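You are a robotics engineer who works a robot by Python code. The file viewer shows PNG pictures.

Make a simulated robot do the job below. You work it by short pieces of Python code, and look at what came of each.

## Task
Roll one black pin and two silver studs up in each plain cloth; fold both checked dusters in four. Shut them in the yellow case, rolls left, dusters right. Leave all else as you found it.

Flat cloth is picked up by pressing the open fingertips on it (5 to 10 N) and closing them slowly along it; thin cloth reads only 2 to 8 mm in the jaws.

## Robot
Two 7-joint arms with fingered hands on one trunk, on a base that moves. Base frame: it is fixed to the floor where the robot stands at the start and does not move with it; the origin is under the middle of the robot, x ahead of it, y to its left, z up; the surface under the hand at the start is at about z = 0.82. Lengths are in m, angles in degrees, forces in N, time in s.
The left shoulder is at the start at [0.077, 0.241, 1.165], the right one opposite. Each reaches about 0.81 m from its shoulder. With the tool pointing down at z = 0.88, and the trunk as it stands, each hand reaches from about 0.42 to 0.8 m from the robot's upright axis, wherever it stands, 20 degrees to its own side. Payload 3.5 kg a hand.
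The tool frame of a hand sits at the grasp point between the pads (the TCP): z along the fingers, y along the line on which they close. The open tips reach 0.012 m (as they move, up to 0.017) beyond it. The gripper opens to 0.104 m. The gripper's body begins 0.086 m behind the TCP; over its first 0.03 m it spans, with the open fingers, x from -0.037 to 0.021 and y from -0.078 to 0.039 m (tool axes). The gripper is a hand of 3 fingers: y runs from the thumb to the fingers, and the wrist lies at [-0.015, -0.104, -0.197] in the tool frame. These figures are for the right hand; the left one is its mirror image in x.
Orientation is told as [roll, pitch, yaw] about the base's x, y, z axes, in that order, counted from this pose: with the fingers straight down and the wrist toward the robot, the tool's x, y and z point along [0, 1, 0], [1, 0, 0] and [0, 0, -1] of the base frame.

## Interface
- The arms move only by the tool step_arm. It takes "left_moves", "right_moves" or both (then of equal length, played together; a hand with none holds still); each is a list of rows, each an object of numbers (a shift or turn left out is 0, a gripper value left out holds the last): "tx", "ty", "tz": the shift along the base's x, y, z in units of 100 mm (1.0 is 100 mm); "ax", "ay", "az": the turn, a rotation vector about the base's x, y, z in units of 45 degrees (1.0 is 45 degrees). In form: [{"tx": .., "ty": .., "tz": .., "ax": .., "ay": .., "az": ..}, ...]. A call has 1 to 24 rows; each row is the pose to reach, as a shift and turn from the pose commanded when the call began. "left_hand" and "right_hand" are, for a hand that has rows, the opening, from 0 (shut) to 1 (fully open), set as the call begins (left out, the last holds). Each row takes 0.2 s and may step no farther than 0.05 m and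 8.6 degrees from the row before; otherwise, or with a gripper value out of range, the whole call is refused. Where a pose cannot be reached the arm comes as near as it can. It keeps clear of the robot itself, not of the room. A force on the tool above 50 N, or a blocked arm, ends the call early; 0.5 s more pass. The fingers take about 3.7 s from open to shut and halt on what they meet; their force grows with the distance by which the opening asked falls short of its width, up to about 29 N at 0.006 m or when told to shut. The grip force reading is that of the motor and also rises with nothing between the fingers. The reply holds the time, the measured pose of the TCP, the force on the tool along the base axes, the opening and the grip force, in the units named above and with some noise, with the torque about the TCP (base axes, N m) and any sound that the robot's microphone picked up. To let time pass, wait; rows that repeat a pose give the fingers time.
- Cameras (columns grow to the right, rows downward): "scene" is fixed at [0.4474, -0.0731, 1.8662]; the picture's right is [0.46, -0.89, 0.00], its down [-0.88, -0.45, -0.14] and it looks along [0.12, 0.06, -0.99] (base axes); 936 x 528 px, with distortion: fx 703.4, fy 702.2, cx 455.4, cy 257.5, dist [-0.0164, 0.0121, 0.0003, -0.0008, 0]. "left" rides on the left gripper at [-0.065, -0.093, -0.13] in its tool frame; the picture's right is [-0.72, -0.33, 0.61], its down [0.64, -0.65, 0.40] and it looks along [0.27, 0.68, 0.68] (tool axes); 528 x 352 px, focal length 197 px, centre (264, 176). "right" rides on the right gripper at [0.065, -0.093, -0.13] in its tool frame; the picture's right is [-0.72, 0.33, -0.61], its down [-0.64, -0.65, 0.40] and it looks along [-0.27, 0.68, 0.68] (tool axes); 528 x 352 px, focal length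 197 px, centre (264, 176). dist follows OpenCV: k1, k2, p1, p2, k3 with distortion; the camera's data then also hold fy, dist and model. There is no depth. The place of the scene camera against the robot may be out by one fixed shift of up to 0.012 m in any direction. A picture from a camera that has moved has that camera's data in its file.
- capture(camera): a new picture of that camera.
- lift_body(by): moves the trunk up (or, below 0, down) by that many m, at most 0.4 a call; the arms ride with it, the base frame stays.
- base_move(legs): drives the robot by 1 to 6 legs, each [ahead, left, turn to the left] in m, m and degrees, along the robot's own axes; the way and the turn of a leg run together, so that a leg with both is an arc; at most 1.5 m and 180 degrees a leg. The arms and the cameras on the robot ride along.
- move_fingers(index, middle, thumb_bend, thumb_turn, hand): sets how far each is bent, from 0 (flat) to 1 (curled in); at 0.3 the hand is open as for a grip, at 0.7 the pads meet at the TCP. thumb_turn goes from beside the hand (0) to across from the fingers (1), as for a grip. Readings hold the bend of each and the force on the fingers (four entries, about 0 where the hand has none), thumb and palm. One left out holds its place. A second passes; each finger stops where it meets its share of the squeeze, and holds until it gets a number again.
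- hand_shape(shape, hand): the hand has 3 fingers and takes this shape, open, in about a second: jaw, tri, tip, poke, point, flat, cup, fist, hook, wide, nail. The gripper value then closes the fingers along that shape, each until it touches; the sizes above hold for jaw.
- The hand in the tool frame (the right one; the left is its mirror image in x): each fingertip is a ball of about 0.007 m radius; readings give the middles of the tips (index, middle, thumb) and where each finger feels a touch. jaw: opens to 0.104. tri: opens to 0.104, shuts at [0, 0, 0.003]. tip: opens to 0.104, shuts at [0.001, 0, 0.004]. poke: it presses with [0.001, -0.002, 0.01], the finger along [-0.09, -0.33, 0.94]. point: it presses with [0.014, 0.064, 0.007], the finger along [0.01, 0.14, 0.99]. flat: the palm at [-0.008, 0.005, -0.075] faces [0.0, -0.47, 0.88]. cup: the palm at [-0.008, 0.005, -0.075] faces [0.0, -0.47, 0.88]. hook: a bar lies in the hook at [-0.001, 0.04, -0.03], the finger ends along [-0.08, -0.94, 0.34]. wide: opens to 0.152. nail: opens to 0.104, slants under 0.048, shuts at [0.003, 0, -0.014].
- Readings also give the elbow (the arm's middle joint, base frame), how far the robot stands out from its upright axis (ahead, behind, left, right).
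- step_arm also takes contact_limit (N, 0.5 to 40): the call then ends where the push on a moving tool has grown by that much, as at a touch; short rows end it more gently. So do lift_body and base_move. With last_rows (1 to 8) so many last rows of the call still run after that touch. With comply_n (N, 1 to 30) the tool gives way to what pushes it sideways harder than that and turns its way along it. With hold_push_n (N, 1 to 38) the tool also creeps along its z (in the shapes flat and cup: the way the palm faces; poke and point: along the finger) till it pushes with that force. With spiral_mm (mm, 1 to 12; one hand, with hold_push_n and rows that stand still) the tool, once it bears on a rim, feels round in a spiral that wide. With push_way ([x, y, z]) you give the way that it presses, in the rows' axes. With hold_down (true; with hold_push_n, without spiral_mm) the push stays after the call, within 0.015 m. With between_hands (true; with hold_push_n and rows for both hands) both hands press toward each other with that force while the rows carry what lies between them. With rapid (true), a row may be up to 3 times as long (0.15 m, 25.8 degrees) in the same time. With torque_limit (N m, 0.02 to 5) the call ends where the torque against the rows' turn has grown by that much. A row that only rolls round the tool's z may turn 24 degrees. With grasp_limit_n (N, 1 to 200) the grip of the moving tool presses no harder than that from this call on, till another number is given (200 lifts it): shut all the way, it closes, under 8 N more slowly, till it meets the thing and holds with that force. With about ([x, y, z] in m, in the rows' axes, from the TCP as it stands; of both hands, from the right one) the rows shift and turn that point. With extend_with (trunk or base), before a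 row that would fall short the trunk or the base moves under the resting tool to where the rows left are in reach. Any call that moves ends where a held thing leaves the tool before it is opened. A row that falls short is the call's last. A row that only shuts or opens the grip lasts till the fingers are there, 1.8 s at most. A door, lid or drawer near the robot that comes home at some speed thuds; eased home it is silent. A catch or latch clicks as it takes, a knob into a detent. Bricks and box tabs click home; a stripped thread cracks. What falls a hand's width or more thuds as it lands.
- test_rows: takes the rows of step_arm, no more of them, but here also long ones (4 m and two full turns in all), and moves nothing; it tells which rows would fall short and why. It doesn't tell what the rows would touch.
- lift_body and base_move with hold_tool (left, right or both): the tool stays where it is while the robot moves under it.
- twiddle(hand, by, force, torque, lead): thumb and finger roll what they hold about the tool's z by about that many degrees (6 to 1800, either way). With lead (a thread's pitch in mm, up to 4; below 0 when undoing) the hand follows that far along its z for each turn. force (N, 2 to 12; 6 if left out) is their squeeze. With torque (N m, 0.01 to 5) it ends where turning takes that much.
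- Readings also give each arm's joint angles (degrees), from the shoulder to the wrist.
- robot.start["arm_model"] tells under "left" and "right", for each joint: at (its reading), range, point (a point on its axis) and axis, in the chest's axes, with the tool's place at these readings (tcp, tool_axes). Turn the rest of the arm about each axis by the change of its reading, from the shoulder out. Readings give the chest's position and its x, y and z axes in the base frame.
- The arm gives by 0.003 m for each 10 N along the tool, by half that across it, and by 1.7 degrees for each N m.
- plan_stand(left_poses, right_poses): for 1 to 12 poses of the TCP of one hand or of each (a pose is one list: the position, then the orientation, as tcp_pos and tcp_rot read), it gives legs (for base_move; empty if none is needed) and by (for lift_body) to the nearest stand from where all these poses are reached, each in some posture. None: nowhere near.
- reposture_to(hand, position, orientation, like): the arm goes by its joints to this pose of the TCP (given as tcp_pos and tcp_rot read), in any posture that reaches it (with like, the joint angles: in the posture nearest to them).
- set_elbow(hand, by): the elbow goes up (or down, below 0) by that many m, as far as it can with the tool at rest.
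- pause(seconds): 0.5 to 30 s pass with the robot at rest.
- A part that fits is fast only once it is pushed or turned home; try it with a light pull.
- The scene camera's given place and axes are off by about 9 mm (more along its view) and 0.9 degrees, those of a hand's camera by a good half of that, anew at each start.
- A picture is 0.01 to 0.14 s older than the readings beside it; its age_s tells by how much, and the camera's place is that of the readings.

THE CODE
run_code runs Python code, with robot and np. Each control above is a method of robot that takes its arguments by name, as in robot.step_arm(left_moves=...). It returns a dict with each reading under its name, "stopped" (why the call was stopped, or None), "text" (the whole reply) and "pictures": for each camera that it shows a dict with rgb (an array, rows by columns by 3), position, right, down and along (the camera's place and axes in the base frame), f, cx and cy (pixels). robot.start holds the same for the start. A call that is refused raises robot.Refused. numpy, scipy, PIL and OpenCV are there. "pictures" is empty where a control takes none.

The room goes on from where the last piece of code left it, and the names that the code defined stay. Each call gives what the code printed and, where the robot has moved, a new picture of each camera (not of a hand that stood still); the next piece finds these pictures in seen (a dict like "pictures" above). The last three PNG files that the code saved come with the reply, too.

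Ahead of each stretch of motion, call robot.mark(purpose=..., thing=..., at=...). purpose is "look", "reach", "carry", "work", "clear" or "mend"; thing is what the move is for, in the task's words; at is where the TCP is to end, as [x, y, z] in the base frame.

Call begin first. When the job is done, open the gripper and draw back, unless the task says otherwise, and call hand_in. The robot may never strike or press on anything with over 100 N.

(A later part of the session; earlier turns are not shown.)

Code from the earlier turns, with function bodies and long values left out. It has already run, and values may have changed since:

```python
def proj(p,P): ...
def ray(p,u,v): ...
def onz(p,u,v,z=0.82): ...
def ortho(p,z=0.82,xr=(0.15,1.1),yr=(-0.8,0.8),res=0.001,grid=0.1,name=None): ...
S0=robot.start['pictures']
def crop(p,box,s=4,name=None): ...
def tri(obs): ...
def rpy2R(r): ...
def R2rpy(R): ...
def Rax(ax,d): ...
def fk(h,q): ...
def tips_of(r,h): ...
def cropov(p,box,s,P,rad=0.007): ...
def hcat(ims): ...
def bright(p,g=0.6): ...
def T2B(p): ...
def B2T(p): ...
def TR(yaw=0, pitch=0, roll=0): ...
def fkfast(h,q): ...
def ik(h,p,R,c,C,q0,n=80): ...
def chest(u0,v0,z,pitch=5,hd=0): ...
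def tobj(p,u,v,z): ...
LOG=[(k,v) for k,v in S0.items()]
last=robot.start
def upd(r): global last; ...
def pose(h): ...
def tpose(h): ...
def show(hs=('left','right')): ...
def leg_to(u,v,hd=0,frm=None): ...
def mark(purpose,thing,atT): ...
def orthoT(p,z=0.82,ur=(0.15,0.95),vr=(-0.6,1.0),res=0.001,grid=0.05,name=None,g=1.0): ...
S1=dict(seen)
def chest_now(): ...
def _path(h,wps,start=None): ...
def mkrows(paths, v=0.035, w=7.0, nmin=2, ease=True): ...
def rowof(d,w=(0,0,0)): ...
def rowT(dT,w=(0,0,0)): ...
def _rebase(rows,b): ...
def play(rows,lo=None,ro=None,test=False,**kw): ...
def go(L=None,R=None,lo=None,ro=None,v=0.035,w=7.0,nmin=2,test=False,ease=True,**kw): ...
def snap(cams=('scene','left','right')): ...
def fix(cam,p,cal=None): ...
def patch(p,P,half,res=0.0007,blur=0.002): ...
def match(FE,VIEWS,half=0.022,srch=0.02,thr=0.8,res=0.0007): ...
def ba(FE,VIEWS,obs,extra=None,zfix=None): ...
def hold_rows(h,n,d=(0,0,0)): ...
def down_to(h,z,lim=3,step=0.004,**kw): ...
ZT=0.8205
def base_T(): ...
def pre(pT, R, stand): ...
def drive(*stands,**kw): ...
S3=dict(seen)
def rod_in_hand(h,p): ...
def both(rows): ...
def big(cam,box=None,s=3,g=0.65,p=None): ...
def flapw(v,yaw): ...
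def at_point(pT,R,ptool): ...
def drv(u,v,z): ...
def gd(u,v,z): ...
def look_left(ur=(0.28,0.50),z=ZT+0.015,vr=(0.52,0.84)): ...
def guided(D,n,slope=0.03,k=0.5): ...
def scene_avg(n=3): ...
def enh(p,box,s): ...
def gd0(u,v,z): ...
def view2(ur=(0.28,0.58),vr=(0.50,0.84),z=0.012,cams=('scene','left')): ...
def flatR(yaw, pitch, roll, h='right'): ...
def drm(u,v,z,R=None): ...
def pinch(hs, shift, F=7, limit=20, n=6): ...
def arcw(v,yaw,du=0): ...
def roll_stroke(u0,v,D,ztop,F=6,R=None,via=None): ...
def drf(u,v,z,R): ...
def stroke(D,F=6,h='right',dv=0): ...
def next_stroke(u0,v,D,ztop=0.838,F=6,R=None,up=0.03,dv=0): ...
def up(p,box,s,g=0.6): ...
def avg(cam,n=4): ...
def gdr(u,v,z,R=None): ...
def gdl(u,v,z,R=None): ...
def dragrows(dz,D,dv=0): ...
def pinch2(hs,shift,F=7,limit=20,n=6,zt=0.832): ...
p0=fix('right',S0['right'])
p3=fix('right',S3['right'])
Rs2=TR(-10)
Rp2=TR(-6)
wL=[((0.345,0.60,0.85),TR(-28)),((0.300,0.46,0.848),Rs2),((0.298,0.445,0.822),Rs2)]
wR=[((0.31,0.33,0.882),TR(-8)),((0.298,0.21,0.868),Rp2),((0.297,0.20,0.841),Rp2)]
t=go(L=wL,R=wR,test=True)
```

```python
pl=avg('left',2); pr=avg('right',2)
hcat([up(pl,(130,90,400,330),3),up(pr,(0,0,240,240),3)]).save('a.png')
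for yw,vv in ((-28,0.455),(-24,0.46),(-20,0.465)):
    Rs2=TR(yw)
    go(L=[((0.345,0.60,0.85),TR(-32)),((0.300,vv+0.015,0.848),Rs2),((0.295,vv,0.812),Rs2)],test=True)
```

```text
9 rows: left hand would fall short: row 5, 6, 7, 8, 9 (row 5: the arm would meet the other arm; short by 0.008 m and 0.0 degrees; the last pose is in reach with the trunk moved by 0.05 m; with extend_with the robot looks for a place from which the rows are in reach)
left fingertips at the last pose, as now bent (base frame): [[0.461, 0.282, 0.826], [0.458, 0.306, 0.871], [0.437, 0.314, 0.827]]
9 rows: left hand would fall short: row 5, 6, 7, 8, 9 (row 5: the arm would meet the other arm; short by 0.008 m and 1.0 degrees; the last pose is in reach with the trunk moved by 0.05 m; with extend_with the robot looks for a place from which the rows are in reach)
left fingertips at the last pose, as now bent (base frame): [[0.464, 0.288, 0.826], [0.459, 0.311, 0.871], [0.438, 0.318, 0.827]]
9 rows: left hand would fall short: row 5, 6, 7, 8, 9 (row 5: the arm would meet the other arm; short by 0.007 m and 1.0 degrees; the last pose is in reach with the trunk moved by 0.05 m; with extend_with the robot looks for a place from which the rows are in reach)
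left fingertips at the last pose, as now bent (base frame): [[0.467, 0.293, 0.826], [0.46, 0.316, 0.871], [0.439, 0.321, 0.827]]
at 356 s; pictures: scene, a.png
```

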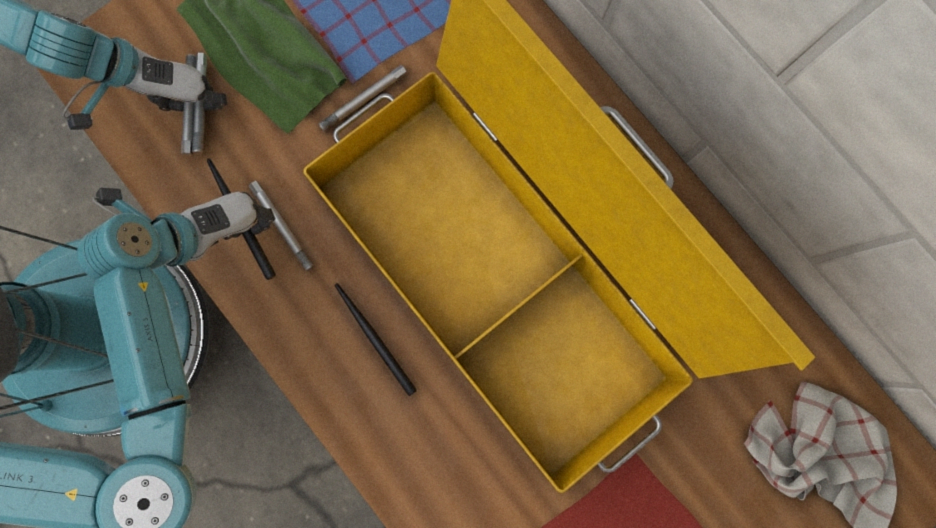

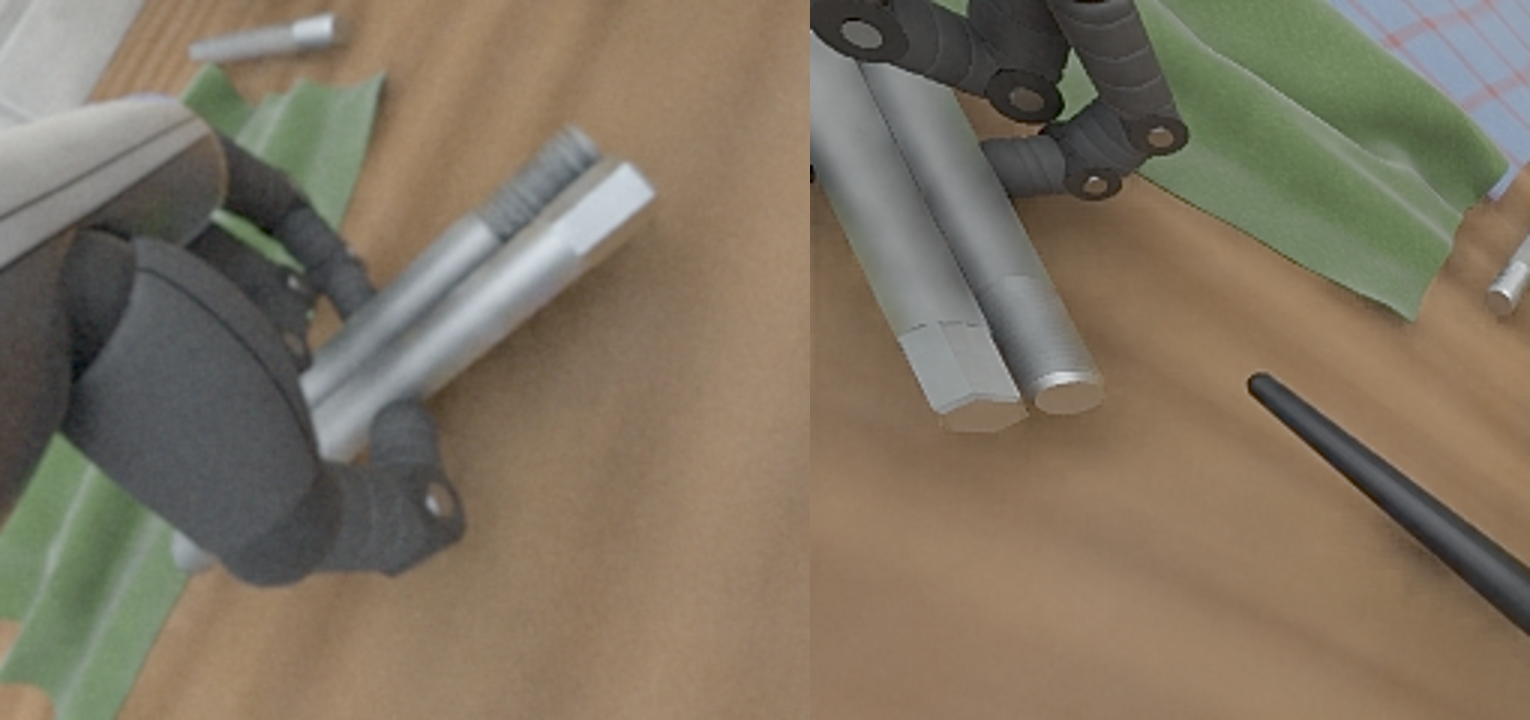

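```python
Rs2=TR(-26); Rp2=TR(-6)
wL=[((0.345,0.61,0.85),TR(-32)),((0.300,0.475,0.848),Rs2),((0.295,0.458,0.822),Rs2)]
wR=[((0.31,0.33,0.882),TR(-8)),((0.298,0.21,0.868),Rp2),((0.297,0.20,0.841),Rp2)]
t=go(L=wL,R=wR,test=True)
if 'every row is in reach' in t:
    go(L=wL,R=wR,v=0.02); show()
    play({h:[rowT((0,0,-d)) for d in (0.003,0.0055,0.0075,0.0082,0.0082)] for h in ('left','right')}); show()
```

```text
10 rows: every row is in reach
left fingertips at the last pose, as now bent (base frame): [[0.463, 0.285, 0.836], [0.458, 0.309, 0.881], [0.438, 0.317, 0.837]]
right fingertips at the last pose, as now bent (base frame): [[0.364, 0.063, 0.837], [0.356, 0.049, 0.837], [0.339, 0.07, 0.839]]
left T [0.2947 0.4575 0.8215] ypr [-25.9   0.1   0.2] F [-0.2 -0.2 -4.2] open 0.0228 grip 22.1 q [ 73 -19 -90  65  31 -70  66]
right T [0.2966 0.2    0.8409] ypr [-6.2  0.1  0.1] F [ 0.4  0.5 -2.6] open 0.0101 grip 20.1 q [ 65  88 -80 107  55 -36  43]
t 361.7 base [-0.1692  0.6774] -0.7 stopped None
left T [0.2946 0.4581 0.8141] ypr [-25.9   0.    0.2] F [-0.9 -0.2 -0.8] open 0.0229 grip 21.5 q [ 72 -19 -91  64  30 -69  66]
right T [0.2965 0.2002 0.8331] ypr [-6.2  0.1 -0. ] F [-0.3  0.5 -2.2] open 0.0101 grip 19.8 q [ 64  88 -80 106  54 -36  44]
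t 363.2 base [-0.1692  0.6775] -0.7 stopped None
at 364 s; pictures: scene, right, left
```

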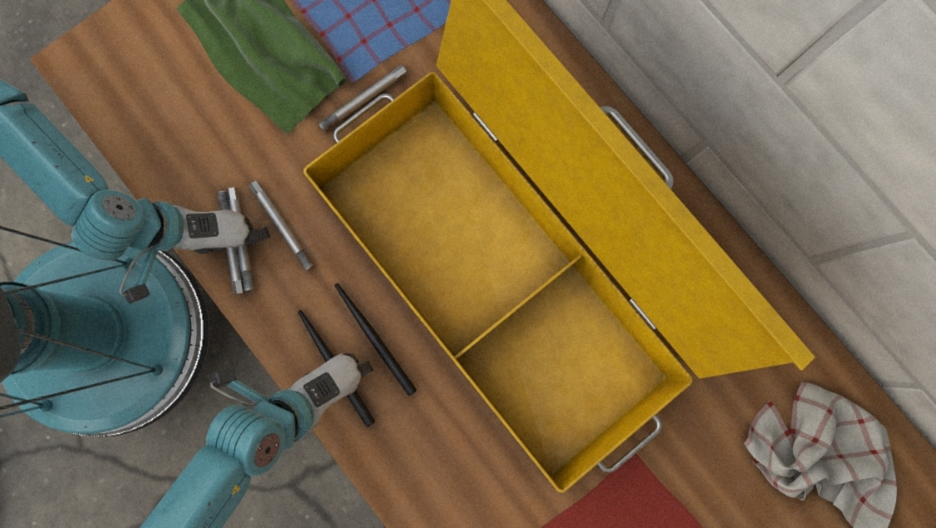

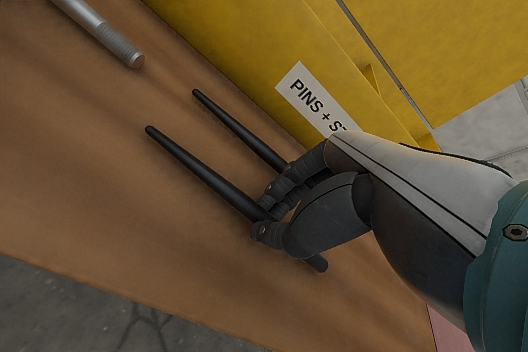

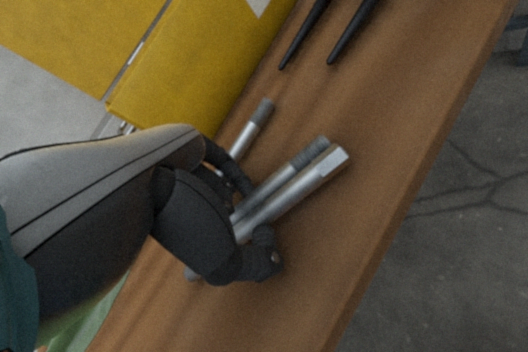

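```python
play({'left':[rowT((0,0,-0.0008))]*2,'right':[rowT((0,0,-0.0013))]*2}); show()
mark('clear','pin and two studs',(0.295,0.458,0.86))
play(both([rowT((0,0,0))]*4),lo=0.036,ro=0.020); show()
play(both([rowT((0,0,d)) for d in (0.003,0.010,0.022,0.036,0.046)]))
ps=avg('scene',1); pl=avg('left',1); pr=avg('right',1)
hcat([orthoT(fix(c,p),z=ZT+0.0075,ur=(0.2,0.45),vr=(0.08,0.58),res=0.001,grid=0.05,g=0.6) for c,p in (('scene',ps),('left',pl),('right',pr))]).save('a.png')
```

```text
left T [0.2945 0.4581 0.8138] ypr [-25.9   0.    0.2] F [-1.  -0.4  1. ] open 0.0231 grip 22.0 q [ 72 -19 -91  64  30 -69  66]
right T [0.2967 0.2    0.8326] ypr [-6.2  0.   0. ] F [-0.6  0.5  0.5] open 0.0101 grip 19.8 q [ 64  87 -80 106  54 -35  44]
t 366.2 base [-0.1692  0.6775] -0.7 stopped None
left T [0.2942 0.4581 0.8143] ypr [-26.    0.1   0.2] F [-0.3 -0.5  1.1] open 0.0366 grip 0.2 q [ 72 -19 -91  64  30 -69  66]
right T [0.2964 0.2003 0.8321] ypr [-6.2  0.   0. ] F [0.3 0.3 0.9] open 0.0218 grip 0.1 q [ 64  87 -80 106  54 -35  44]
t 368.5 base [-0.1692  0.6774] -0.7 stopped None
at 370 s; pictures: scene, right, left, a.png
```

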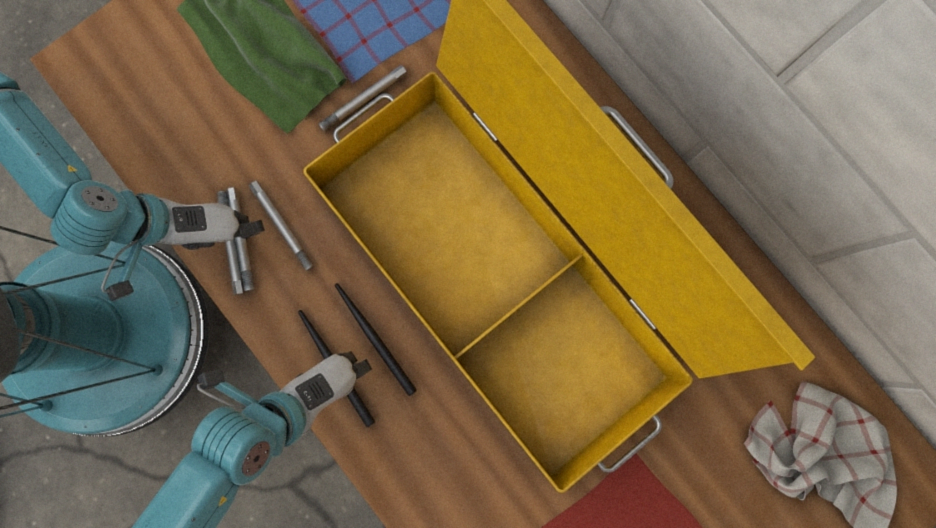

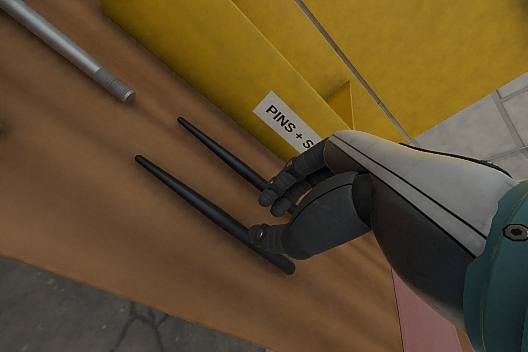

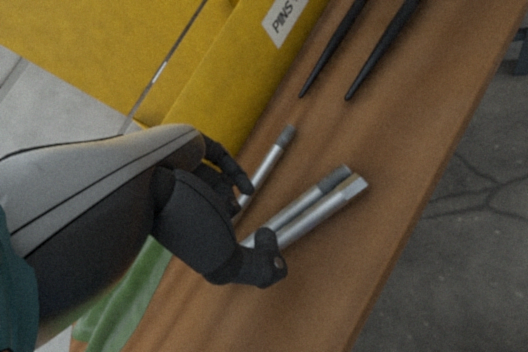

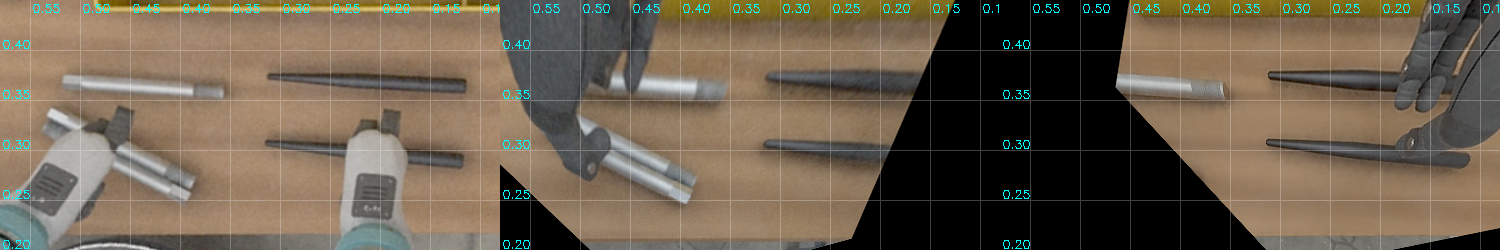

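```python
mark('mend','green cloth',(0.475,0.58,0.87))
go(L=[((0.31,0.50,0.885),None)],R=[((0.30,0.23,0.89),None)],v=0.03,nmin=2)
upd(robot.hand_shape(shape='jaw',hand='left'))
wL=[((0.37,0.68,0.905),TR(-30)),((0.455,0.825,0.885),TR(-40))]
wR=[((0.33,0.42,0.905),TR(12)),((0.44,0.575,0.885),TR(30))]
t=go(L=wL,R=wR,test=True)
if 'every row is in reach' in t:
    go(L=wL,R=wR,lo=0.036,ro=0.036,v=0.028); show()
    ps=avg('scene',2); pl=avg('left',2); pr=avg('right',2)
    hcat([orthoT(fix(c,p),z=ZT+0.002,ur=(0.38,0.62),vr=(0.50,0.90),res=0.0005,grid=0.02,g=0.6) for c,p in (('left',pl),('right',pr))]).save('a.png')
```

```text
13 rows: every row is in reach
left fingertips at the last pose, as now bent (base frame): [[0.769, 0.518, 0.882], [0.785, 0.525, 0.881], [0.722, 0.627, 0.884]]
right fingertips at the last pose, as now bent (base frame): [[0.65, 0.357, 0.881], [0.652, 0.341, 0.881], [0.616, 0.348, 0.882]]
left T [0.4552 0.8257 0.885 ] ypr [-40.   -0.2   0. ] F [ 0.3 -0.5  1.2] open 0.0355 grip 0.1 q [ 83  36 -80  80  75 -51   3]
right T [0.4398 0.5756 0.885 ] ypr [30.1 -0.1  0.1] F [ 0.2  0.3 -0.3] open 0.0328 grip 0.1 q [ 81  31 -79  86  58 -57  28]
t 376.2 base [-0.1692  0.6774] -0.7 stopped None
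at 376 s; pictures: scene, right, left, a.png
```

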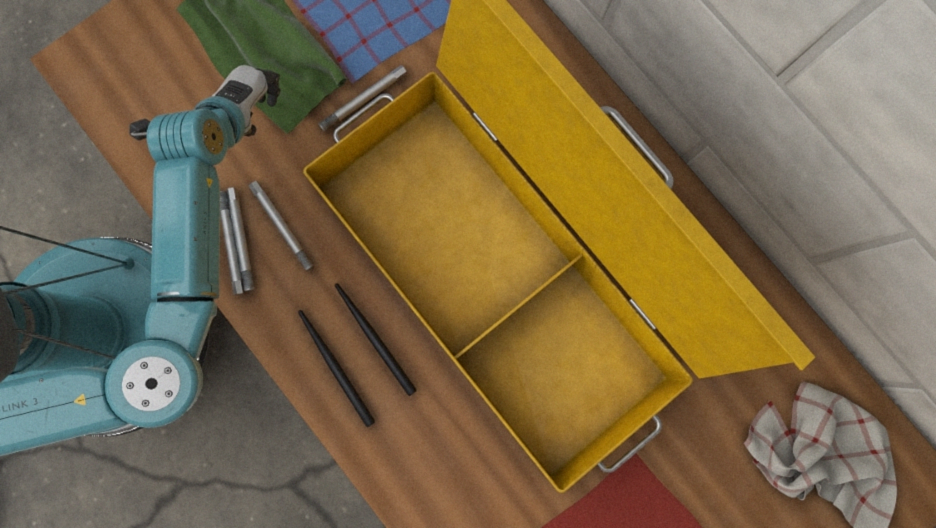

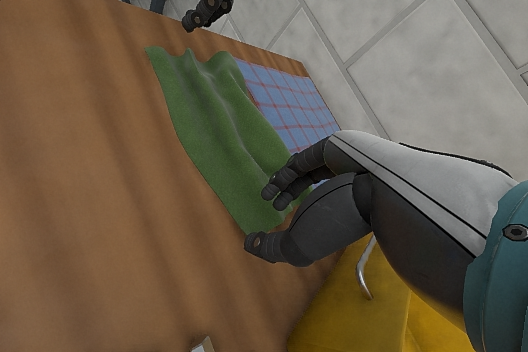

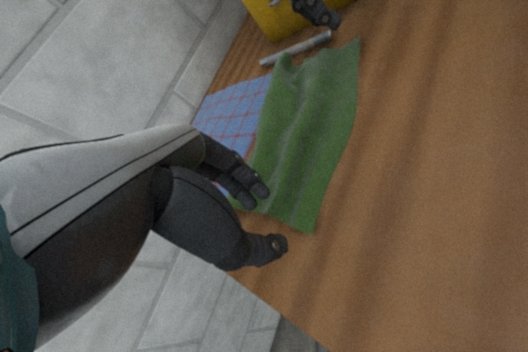

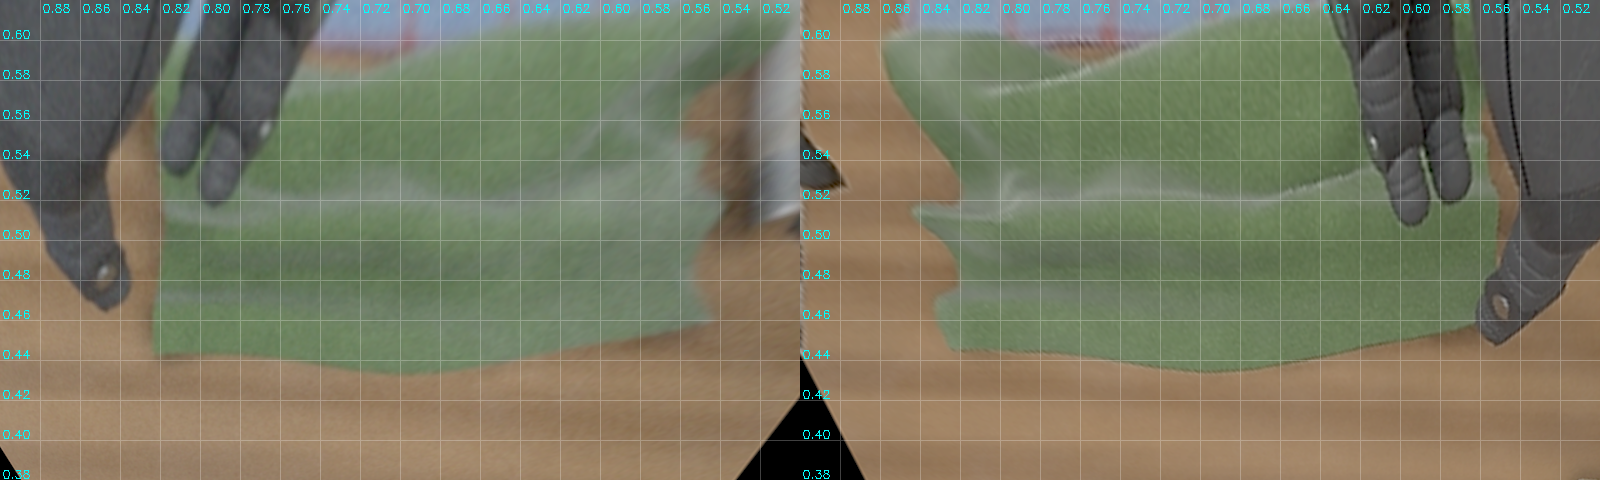

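```python
RLd=TR(-45); RRd=TR(42)
go(L=[((0.470,0.798,0.858),RLd),((0.4715,0.7965,0.841),RLd)],R=[((0.482,0.575,0.858),RRd),((0.4845,0.576,0.841),RRd)],lo=0.036,ro=0.038,v=0.014)
print(B2T(tips_of(last,'left')),B2T(tips_of(last,'right')))
pinch2(('left','right'),{'left':(0.008,-0.008,0),'right':(0.008,0.007,0)},F=7)
pL,_=tpose('left'); pR,_=tpose('right')
go(L=[(pL+(-0.004,0.003,0.05),None)],R=[(pR+(-0.004,-0.003,0.05),None)],v=0.014)
show()
```

```text
[[0.485  0.7749 0.8366]
 [0.497  0.7863 0.8363]
 [0.4538 0.8148 0.8374]] [[0.4995 0.5968 0.8372]
 [0.5115 0.5849 0.8364]
 [0.4641 0.5573 0.8381]]
left T [0.4717 0.7957 0.8324] ypr [-45.2  -0.4  -0.2] F [-0.7  1.3  6.5] open 0.0358 grip 0.2 q [ 78  27 -79  65  79 -46 -10]
right T [0.4848 0.5756 0.833 ] ypr [41.9 -0.4 -0.1] F [-0.7 -1.   7. ] open 0.0365 grip 0.0 q [ 78  22 -78  60  76 -46  -6]
t 379.8 base [-0.1692  0.6774] -0.7 stopped None
left T [0.4792 0.7861 0.833 ] ypr [-45.3  -0.4  -0.2] F [ 0.1 -2.2  7. ] open 0.0 grip 19.4 q [ 79  24 -79  61  80 -46 -12]
right T [0.4928 0.5839 0.8331] ypr [41.9 -0.3  0. ] F [-0.3  1.2  6.7] open 0.0 grip 19.8 q [ 79  19 -78  56  77 -46  -9]
t 382.1 base [-0.1692  0.6774] -0.7 stopped None
left T [0.4753 0.7907 0.8798] ypr [-45.3  -0.1  -0.2] F [ 0.3 -1.2  0.7] open 0.0 grip 19.9 q [ 82  28 -78  68  79 -52  -8]
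right T [0.4885 0.5794 0.8791] ypr [41.9  0.   0. ] F [ 0.2  1.6 -0.7] open 0.0 grip 19.9 q [ 82  22 -77  63  76 -52  -4]
t 384.0 base [-0.1692  0.6774] -0.7 stopped None
at 384 s; pictures: scene, right, left
```

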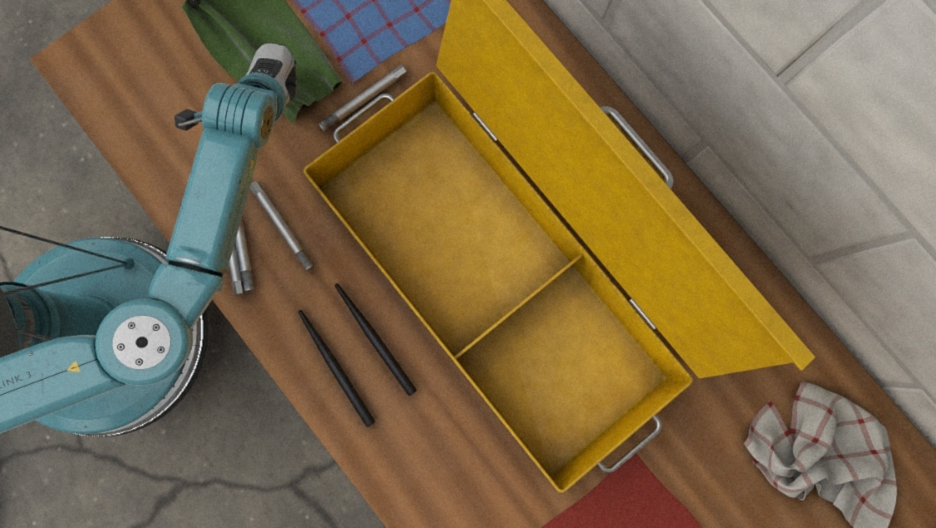

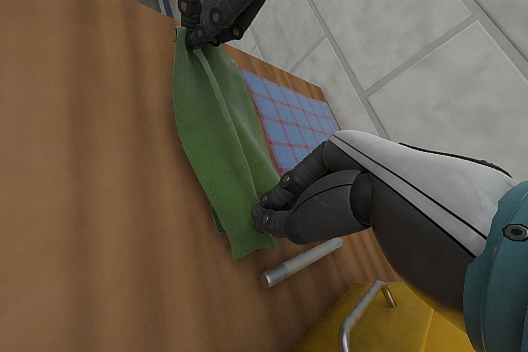

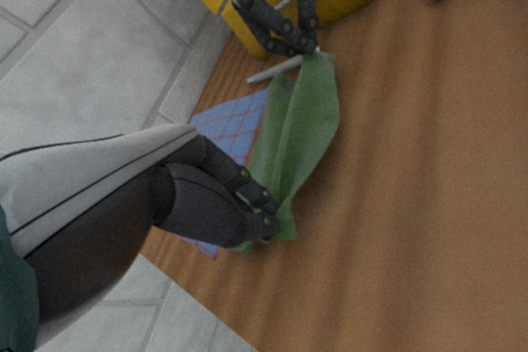

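```python
mark('mend','green cloth',(0.50,0.583,1.13))
wL=[((0.48,0.790,0.98),TR(-42)),((0.50,0.790,1.135),TR(-38))]
wR=[((0.485,0.583,0.98),TR(40)),((0.50,0.583,1.135),TR(38))]
t=go(L=wL,R=wR,test=True)
if 'every row is in reach' in t:
    go(L=wL,R=wR,v=0.03); show()
    ps=avg('scene',2); pl=avg('left',2); pr=avg('right',2)
    hcat([up(pl,(150,0,528,352),2.2),up(pr,(0,0,378,352),2.2)]).save('a.png')
```

```text
9 rows: every row is in reach
left fingertips at the last pose, as now bent (base frame): [[0.771, 0.517, 1.13], [0.788, 0.528, 1.13], [0.771, 0.531, 1.131]]
right fingertips at the last pose, as now bent (base frame): [[0.69, 0.339, 1.132], [0.698, 0.324, 1.131], [0.687, 0.33, 1.132]]
left T [0.4997 0.7907 1.1346] ypr [-37.7   0.2  -0.1] F [-0.4  0.8  0.9] open 0.0 grip 19.9 q [109  19 -71  52  86 -76  -4]
right T [0.4994 0.5833 1.1347] ypr [38.4  0.2  0.1] F [ 0.2  0.5 -0.9] open 0.0 grip 20.0 q [108  15 -69  50  84 -77  -4]
t 386.7 base [-0.1692  0.6774] -0.7 stopped None
at 388 s; pictures: scene, right, left, a.png
```

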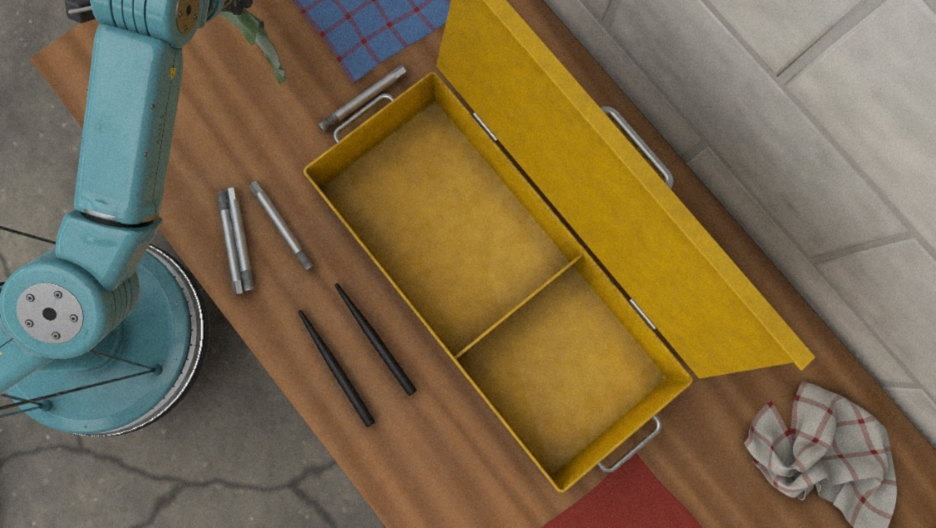

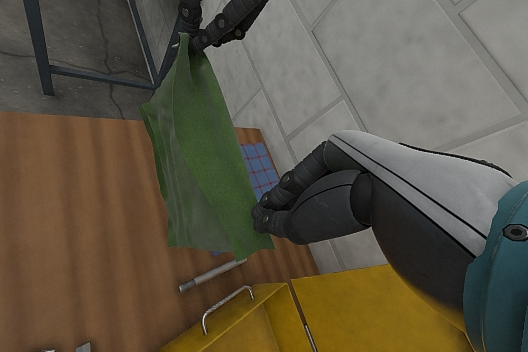

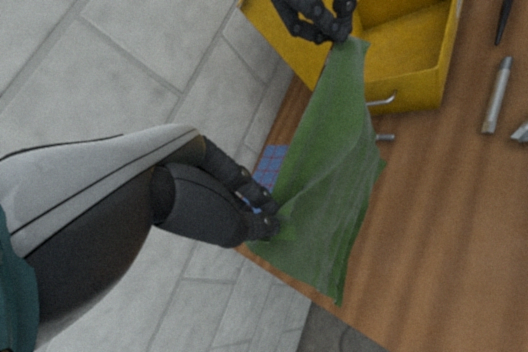

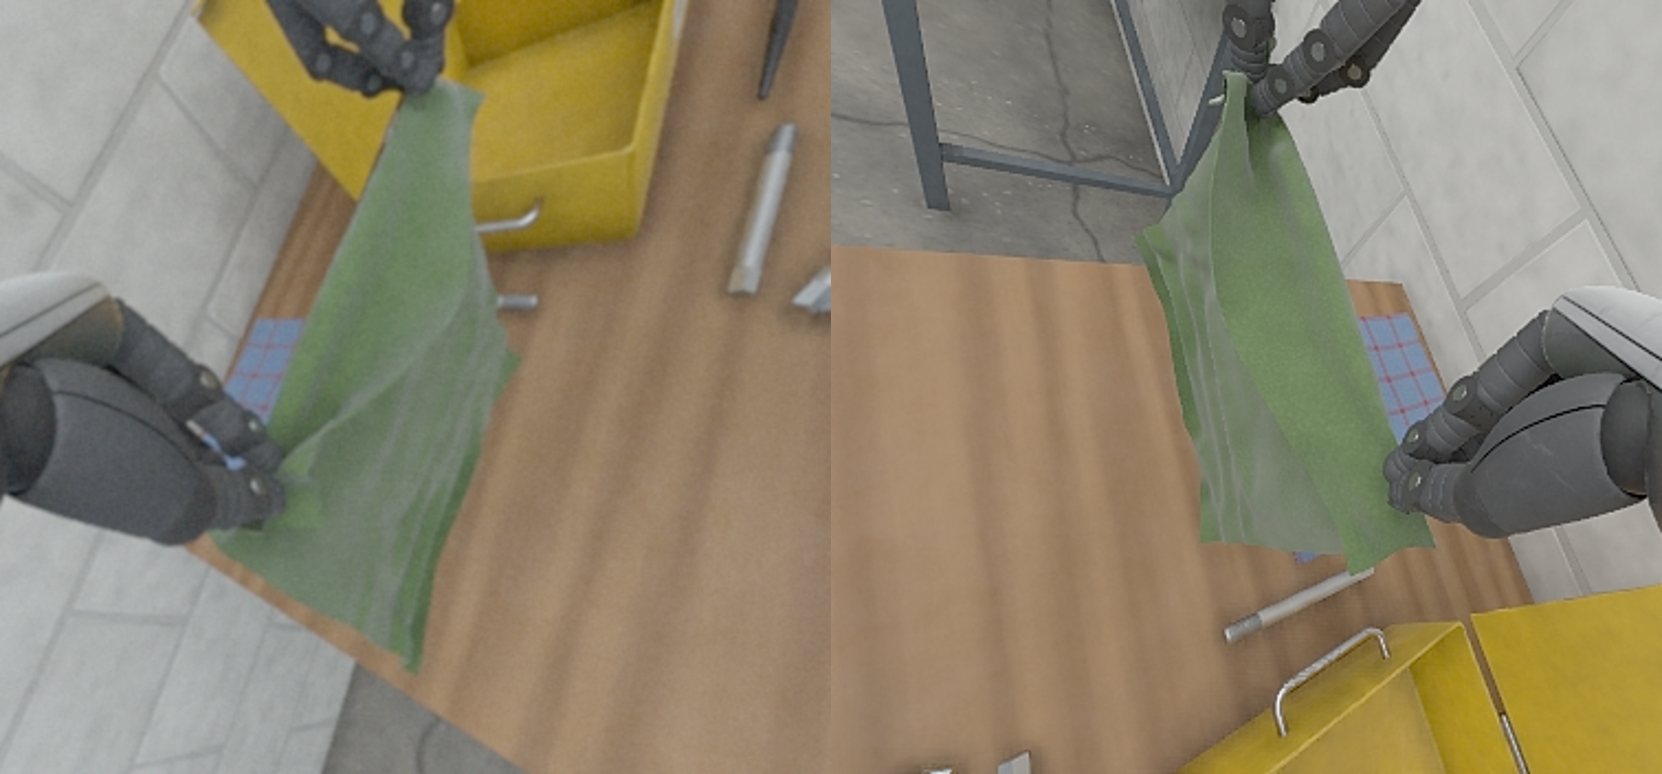

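```python
prf=fix('right',pr); plf=fix('left',pl); psf=fix('scene',ps)
for o in ([(plf,341,304),(prf,141,108)],[(plf,385,162),(prf,168,246),(psf,283,82)]):
    P_,e=tri(o); print(B2T(P_).round(3),e)
wL=[((0.555,0.790,1.135),TR(-38,-10)),((0.562,0.791,1.10),TR(-38,-10))]
wR=[((0.555,0.583,1.135),TR(38,-10)),((0.562,0.582,1.10),TR(38,-10))]
t=go(L=wL,R=wR,test=True)
```

```text
[0.494 0.863 0.915] [array([-2.4, -1.4]), array([-2.2,  0. ])]
[0.499 0.601 0.862] [array([-0.1,  0.5]), array([1.1, 0.3]), array([-1. ,  0.5])]
5 rows: every row is in reach
left fingertips at the last pose, as now bent (base frame): [[0.828, 0.492, 1.096], [0.845, 0.503, 1.096], [0.829, 0.505, 1.094]]
right fingertips at the last pose, as now bent (base frame): [[0.747, 0.313, 1.097], [0.755, 0.298, 1.096], [0.744, 0.304, 1.096]]
at 388 s; pictures: scene
```

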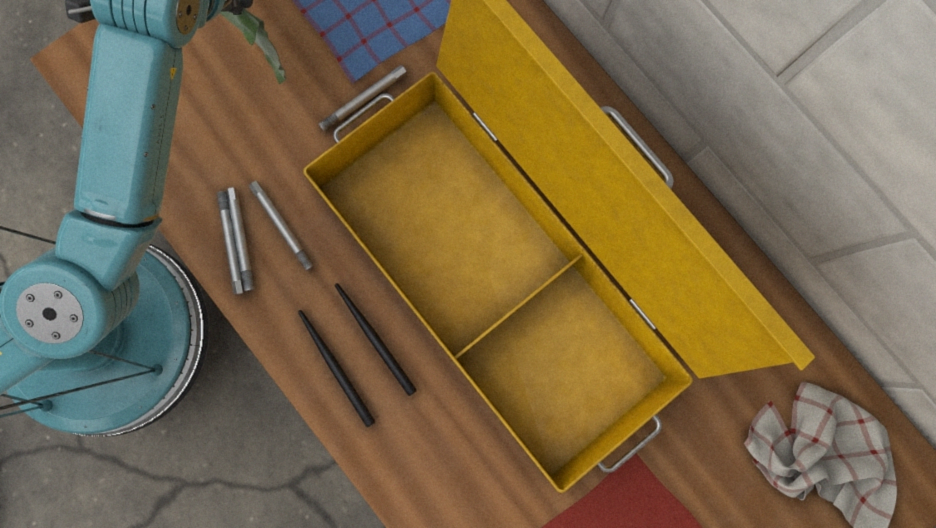

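```python
def laypath(u_far,L,v,yaw,ss,pit=0):
    o=[]
    for s in ss:
        s_=min(s,L-0.016)
        o.append(((u_far-max(s_,0)*1.03-0.004*(s_>0),v,ZT+0.004+L-s_),TR(yaw,pit*(1-max(s,0)/L) if s<L else 0)))
    return o
ss=[-0.02,0.02,0.08,0.14,0.199,0.252]
wL=laypath(0.572,0.215,0.783,-40,ss,-10); wR=laypath(0.572,0.268,0.578,40,ss,-10)
for w in (wL,wR): print([np.round(p,3).tolist() for p,_ in w])
t=go(L=wL,R=wR,test=True)
if 'every row is in reach' in t:
    go(L=wL,R=wR,v=0.022); show()
    ps=avg('scene',2); pl=avg('left',2); pr=avg('right',2)
    hcat([orthoT(fix(c,p),z=ZT+0.002,ur=(0.2,0.62),vr=(0.48,0.90),res=0.0008,grid=0.05,g=0.6) for c,p in (('scene',ps),('left',pl),('right',pr))]).save('a.png')
```

```text
[[0.572, 0.783, 1.06], [0.547, 0.783, 1.02], [0.486, 0.783, 0.96], [0.424, 0.783, 0.9], [0.363, 0.783, 0.84], [0.363, 0.783, 0.84]]
[[0.572, 0.578, 1.112], [0.547, 0.578, 1.072], [0.486, 0.578, 1.012], [0.424, 0.578, 0.952], [0.363, 0.578, 0.894], [0.308, 0.578, 0.84]]
16 rows: every row is in reach
left fingertips at the last pose, as now bent (base frame): [[0.643, 0.565, 0.836], [0.66, 0.576, 0.836], [0.643, 0.579, 0.836]]
right fingertips at the last pose, as now bent (base frame): [[0.513, 0.411, 0.837], [0.521, 0.396, 0.836], [0.51, 0.402, 0.837]]
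left T [0.3634 0.7831 0.8402] ypr [-40.1   0.1   0.1] F [ 0.4 -0.2  1.5] open 0.0 grip 20.5 q [ 75  41 -83 102  54 -52  28]
right T [0.3093 0.5777 0.8408] ypr [39.9 -0.6 -0.2] F [ 0.5  0.4 -0.3] open 0.0 grip 20.5 q [ 72  44 -84 115  45 -56  38]
t 393.5 base [-0.1692  0.6774] -0.7 stopped None
at 394 s; pictures: scene, right, left, a.png
```

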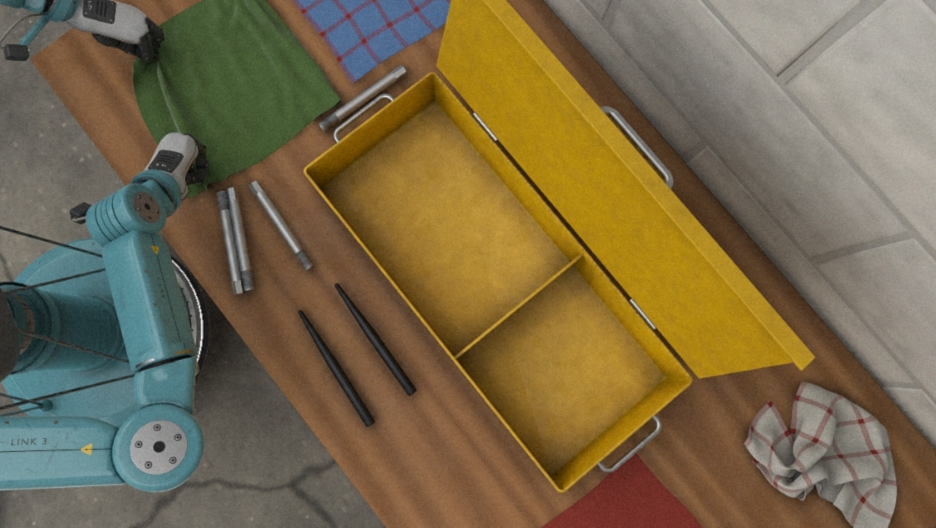

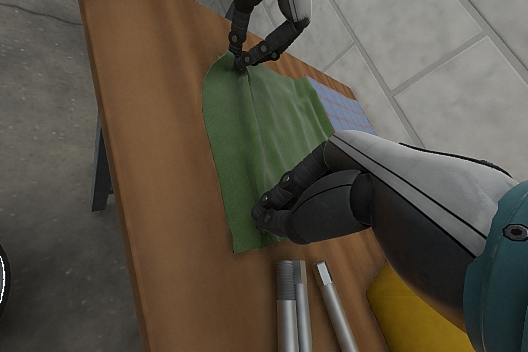

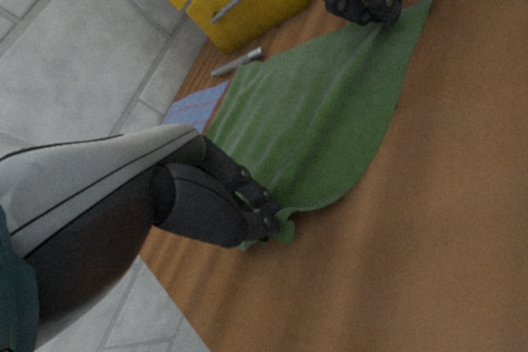

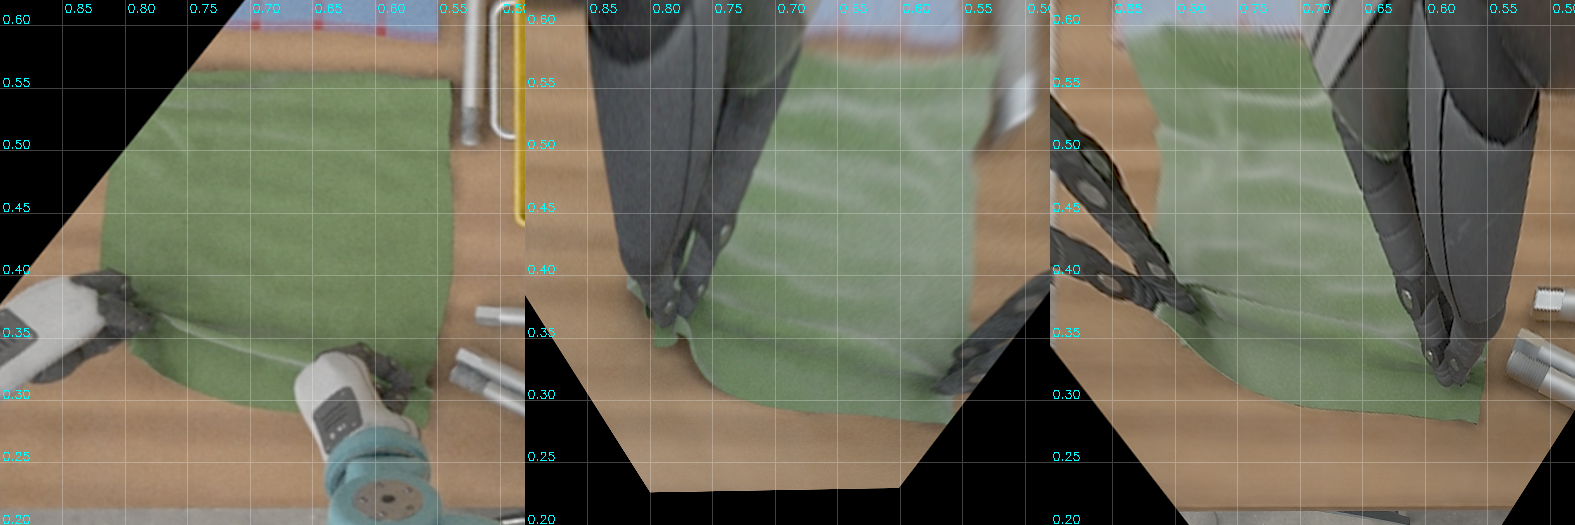

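```python
def press_open(ops,F=5,n=12):
    # ops: hand -> opening (m); the fingers stay, the thumb draws outward
    rows={}; kw={}
    for h,o in ops.items():
        p,a=tpose(h); d=-np.array([np.cos(np.radians(a[0])),np.sin(np.radians(a[0])),0])
        k=max(2,int(np.ceil(o/0.028/0.2)))
        rows[h]=[rowT(d*o/2*min(1,(i+1)/k)) for i in range(n)]
        kw['lo' if h=='left' else 'ro']=o
    return play(rows,hold_push_n=F,**kw)
go(L=[((0.363,0.783,0.8345),TR(-24))],R=[((0.309,0.578,0.8345),TR(22))],v=0.004,w=5)
play(both([rowT((0,0,-0.001))]*3),hold_push_n=5); show()
press_open({'left':0.085,'right':0.045},F=5,n=17); show()
view2(ur=(0.2,0.48),vr=(0.48,0.88),z=0.002,cams=('scene','right'))
```

```text
left T [0.3629 0.7821 0.8332] ypr [-24.2  -0.4  -0. ] F [ 0.4 -0.6  4.6] open 0.0 grip 20.0 q [ 72  39 -82 106  40 -60  50]
right T [0.3098 0.5781 0.8321] ypr [22.  -0.2 -0.2] F [0.2 0.3 5.6] open 0.0 grip 19.6 q [ 68  40 -81 117  32 -69  59]
t 396.2 base [-0.1692  0.6774] -0.7 stopped None
left T [0.3254 0.7997 0.8317] ypr [-24.3  -1.    0.1] F [ 1.3 -0.9  4.3] open 0.0844 grip 0.0 q [ 69  45 -82 116  35 -62  54]
right T [0.2882 0.5701 0.8324] ypr [22.1 -0.4 -0.2] F [-0.2  0.9  4.7] open 0.0457 grip 0.1 q [ 66  43 -81 122  30 -70  60]
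t 399.9 base [-0.1692  0.6774] -0.7 stopped None
at 400 s; pictures: scene, right, left, c.png
```

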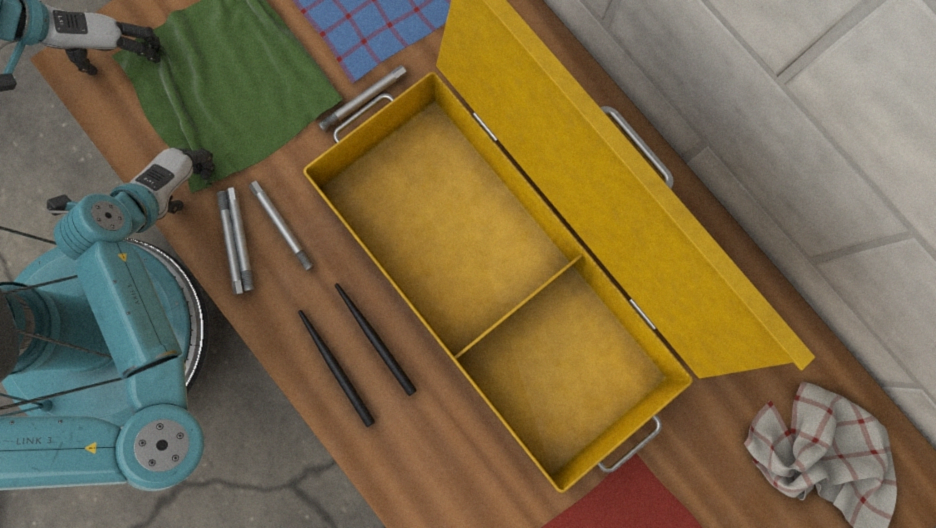

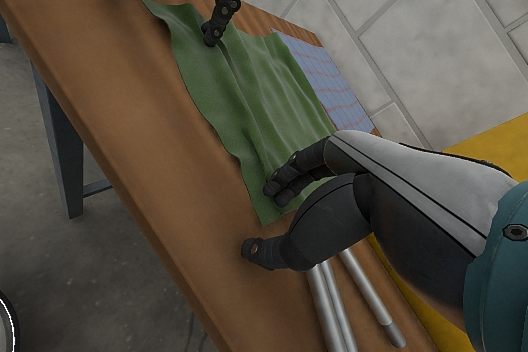

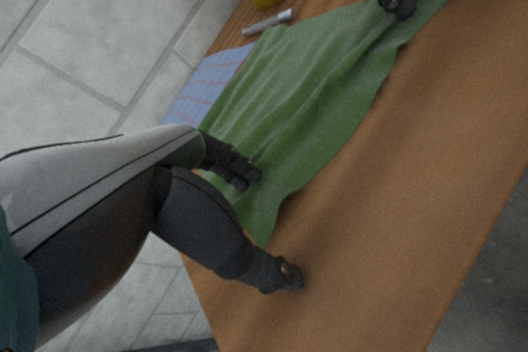

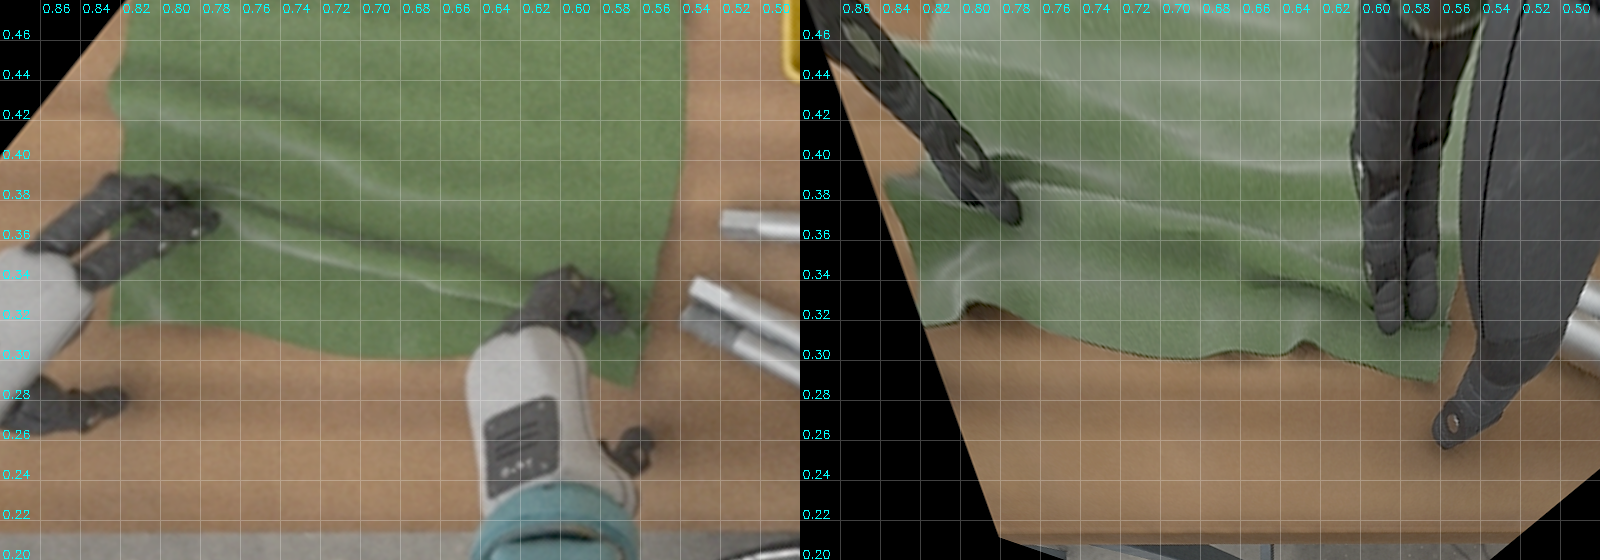

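```python
mark('reach','two studs and pin',(0.295,0.458,0.813))
Rs2=TR(-26); Rp2=TR(-6)
wL=[((0.323,0.79,0.875),TR(-24,-1)),((0.33,0.70,0.895),TR(-26))]
wR=[((0.288,0.56,0.875),TR(20)),((0.295,0.40,0.895),TR(5))]
go(L=wL,R=wR,ro=0.027,v=0.03)
ps=avg('scene',2); pl=avg('left',2); pr=avg('right',2)
hcat([orthoT(fix(c,p),z=ZT+0.002,ur=(0.2,0.62),vr=(0.48,0.90),res=0.0008,grid=0.05,g=0.6) for c,p in (('scene',ps),('left',pl),('right',pr))]).save('a.png')
upd(robot.hand_shape(shape='nail',hand='left'))
wL=[((0.305,0.52,0.875),Rs2),((0.295,0.458,0.856),Rs2)]
wR=[((0.297,0.25,0.88),TR(-3)),((0.297,0.20,0.858),Rp2)]
go(L=wL,R=wR,lo=0.040,v=0.016,grasp_limit_n=20); show()
ps=avg('scene',1); pl=avg('left',1); pr=avg('right',1)
hcat([orthoT(fix(c,p),z=ZT+0.0075,ur=(0.22,0.40),vr=vr,res=0.0005,grid=0.02,g=0.6) for c,p,vr in (('scene',ps,(0.36,0.56)),('left',pl,(0.36,0.56)),('right',pr,(0.1,0.34)))]).save('b.png')
```

```text
left T [0.2952 0.4578 0.856 ] ypr [-26.4  -0.3   0.2] F [-0.9  0.   1.3] open 0.041 grip 0.1 q [ 77 -18 -89  69  34 -73  66]
right T [0.2963 0.2003 0.8582] ypr [-5.9  0.2  0.3] F [0.4 0.6 0. ] open 0.0279 grip 0.1 q [ 60  89 -72 108  59 -38  40]
t 407.1 base [-0.1692  0.6774] -0.7 stopped None
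at 407 s; pictures: scene, right, left, a.png, b.png
```

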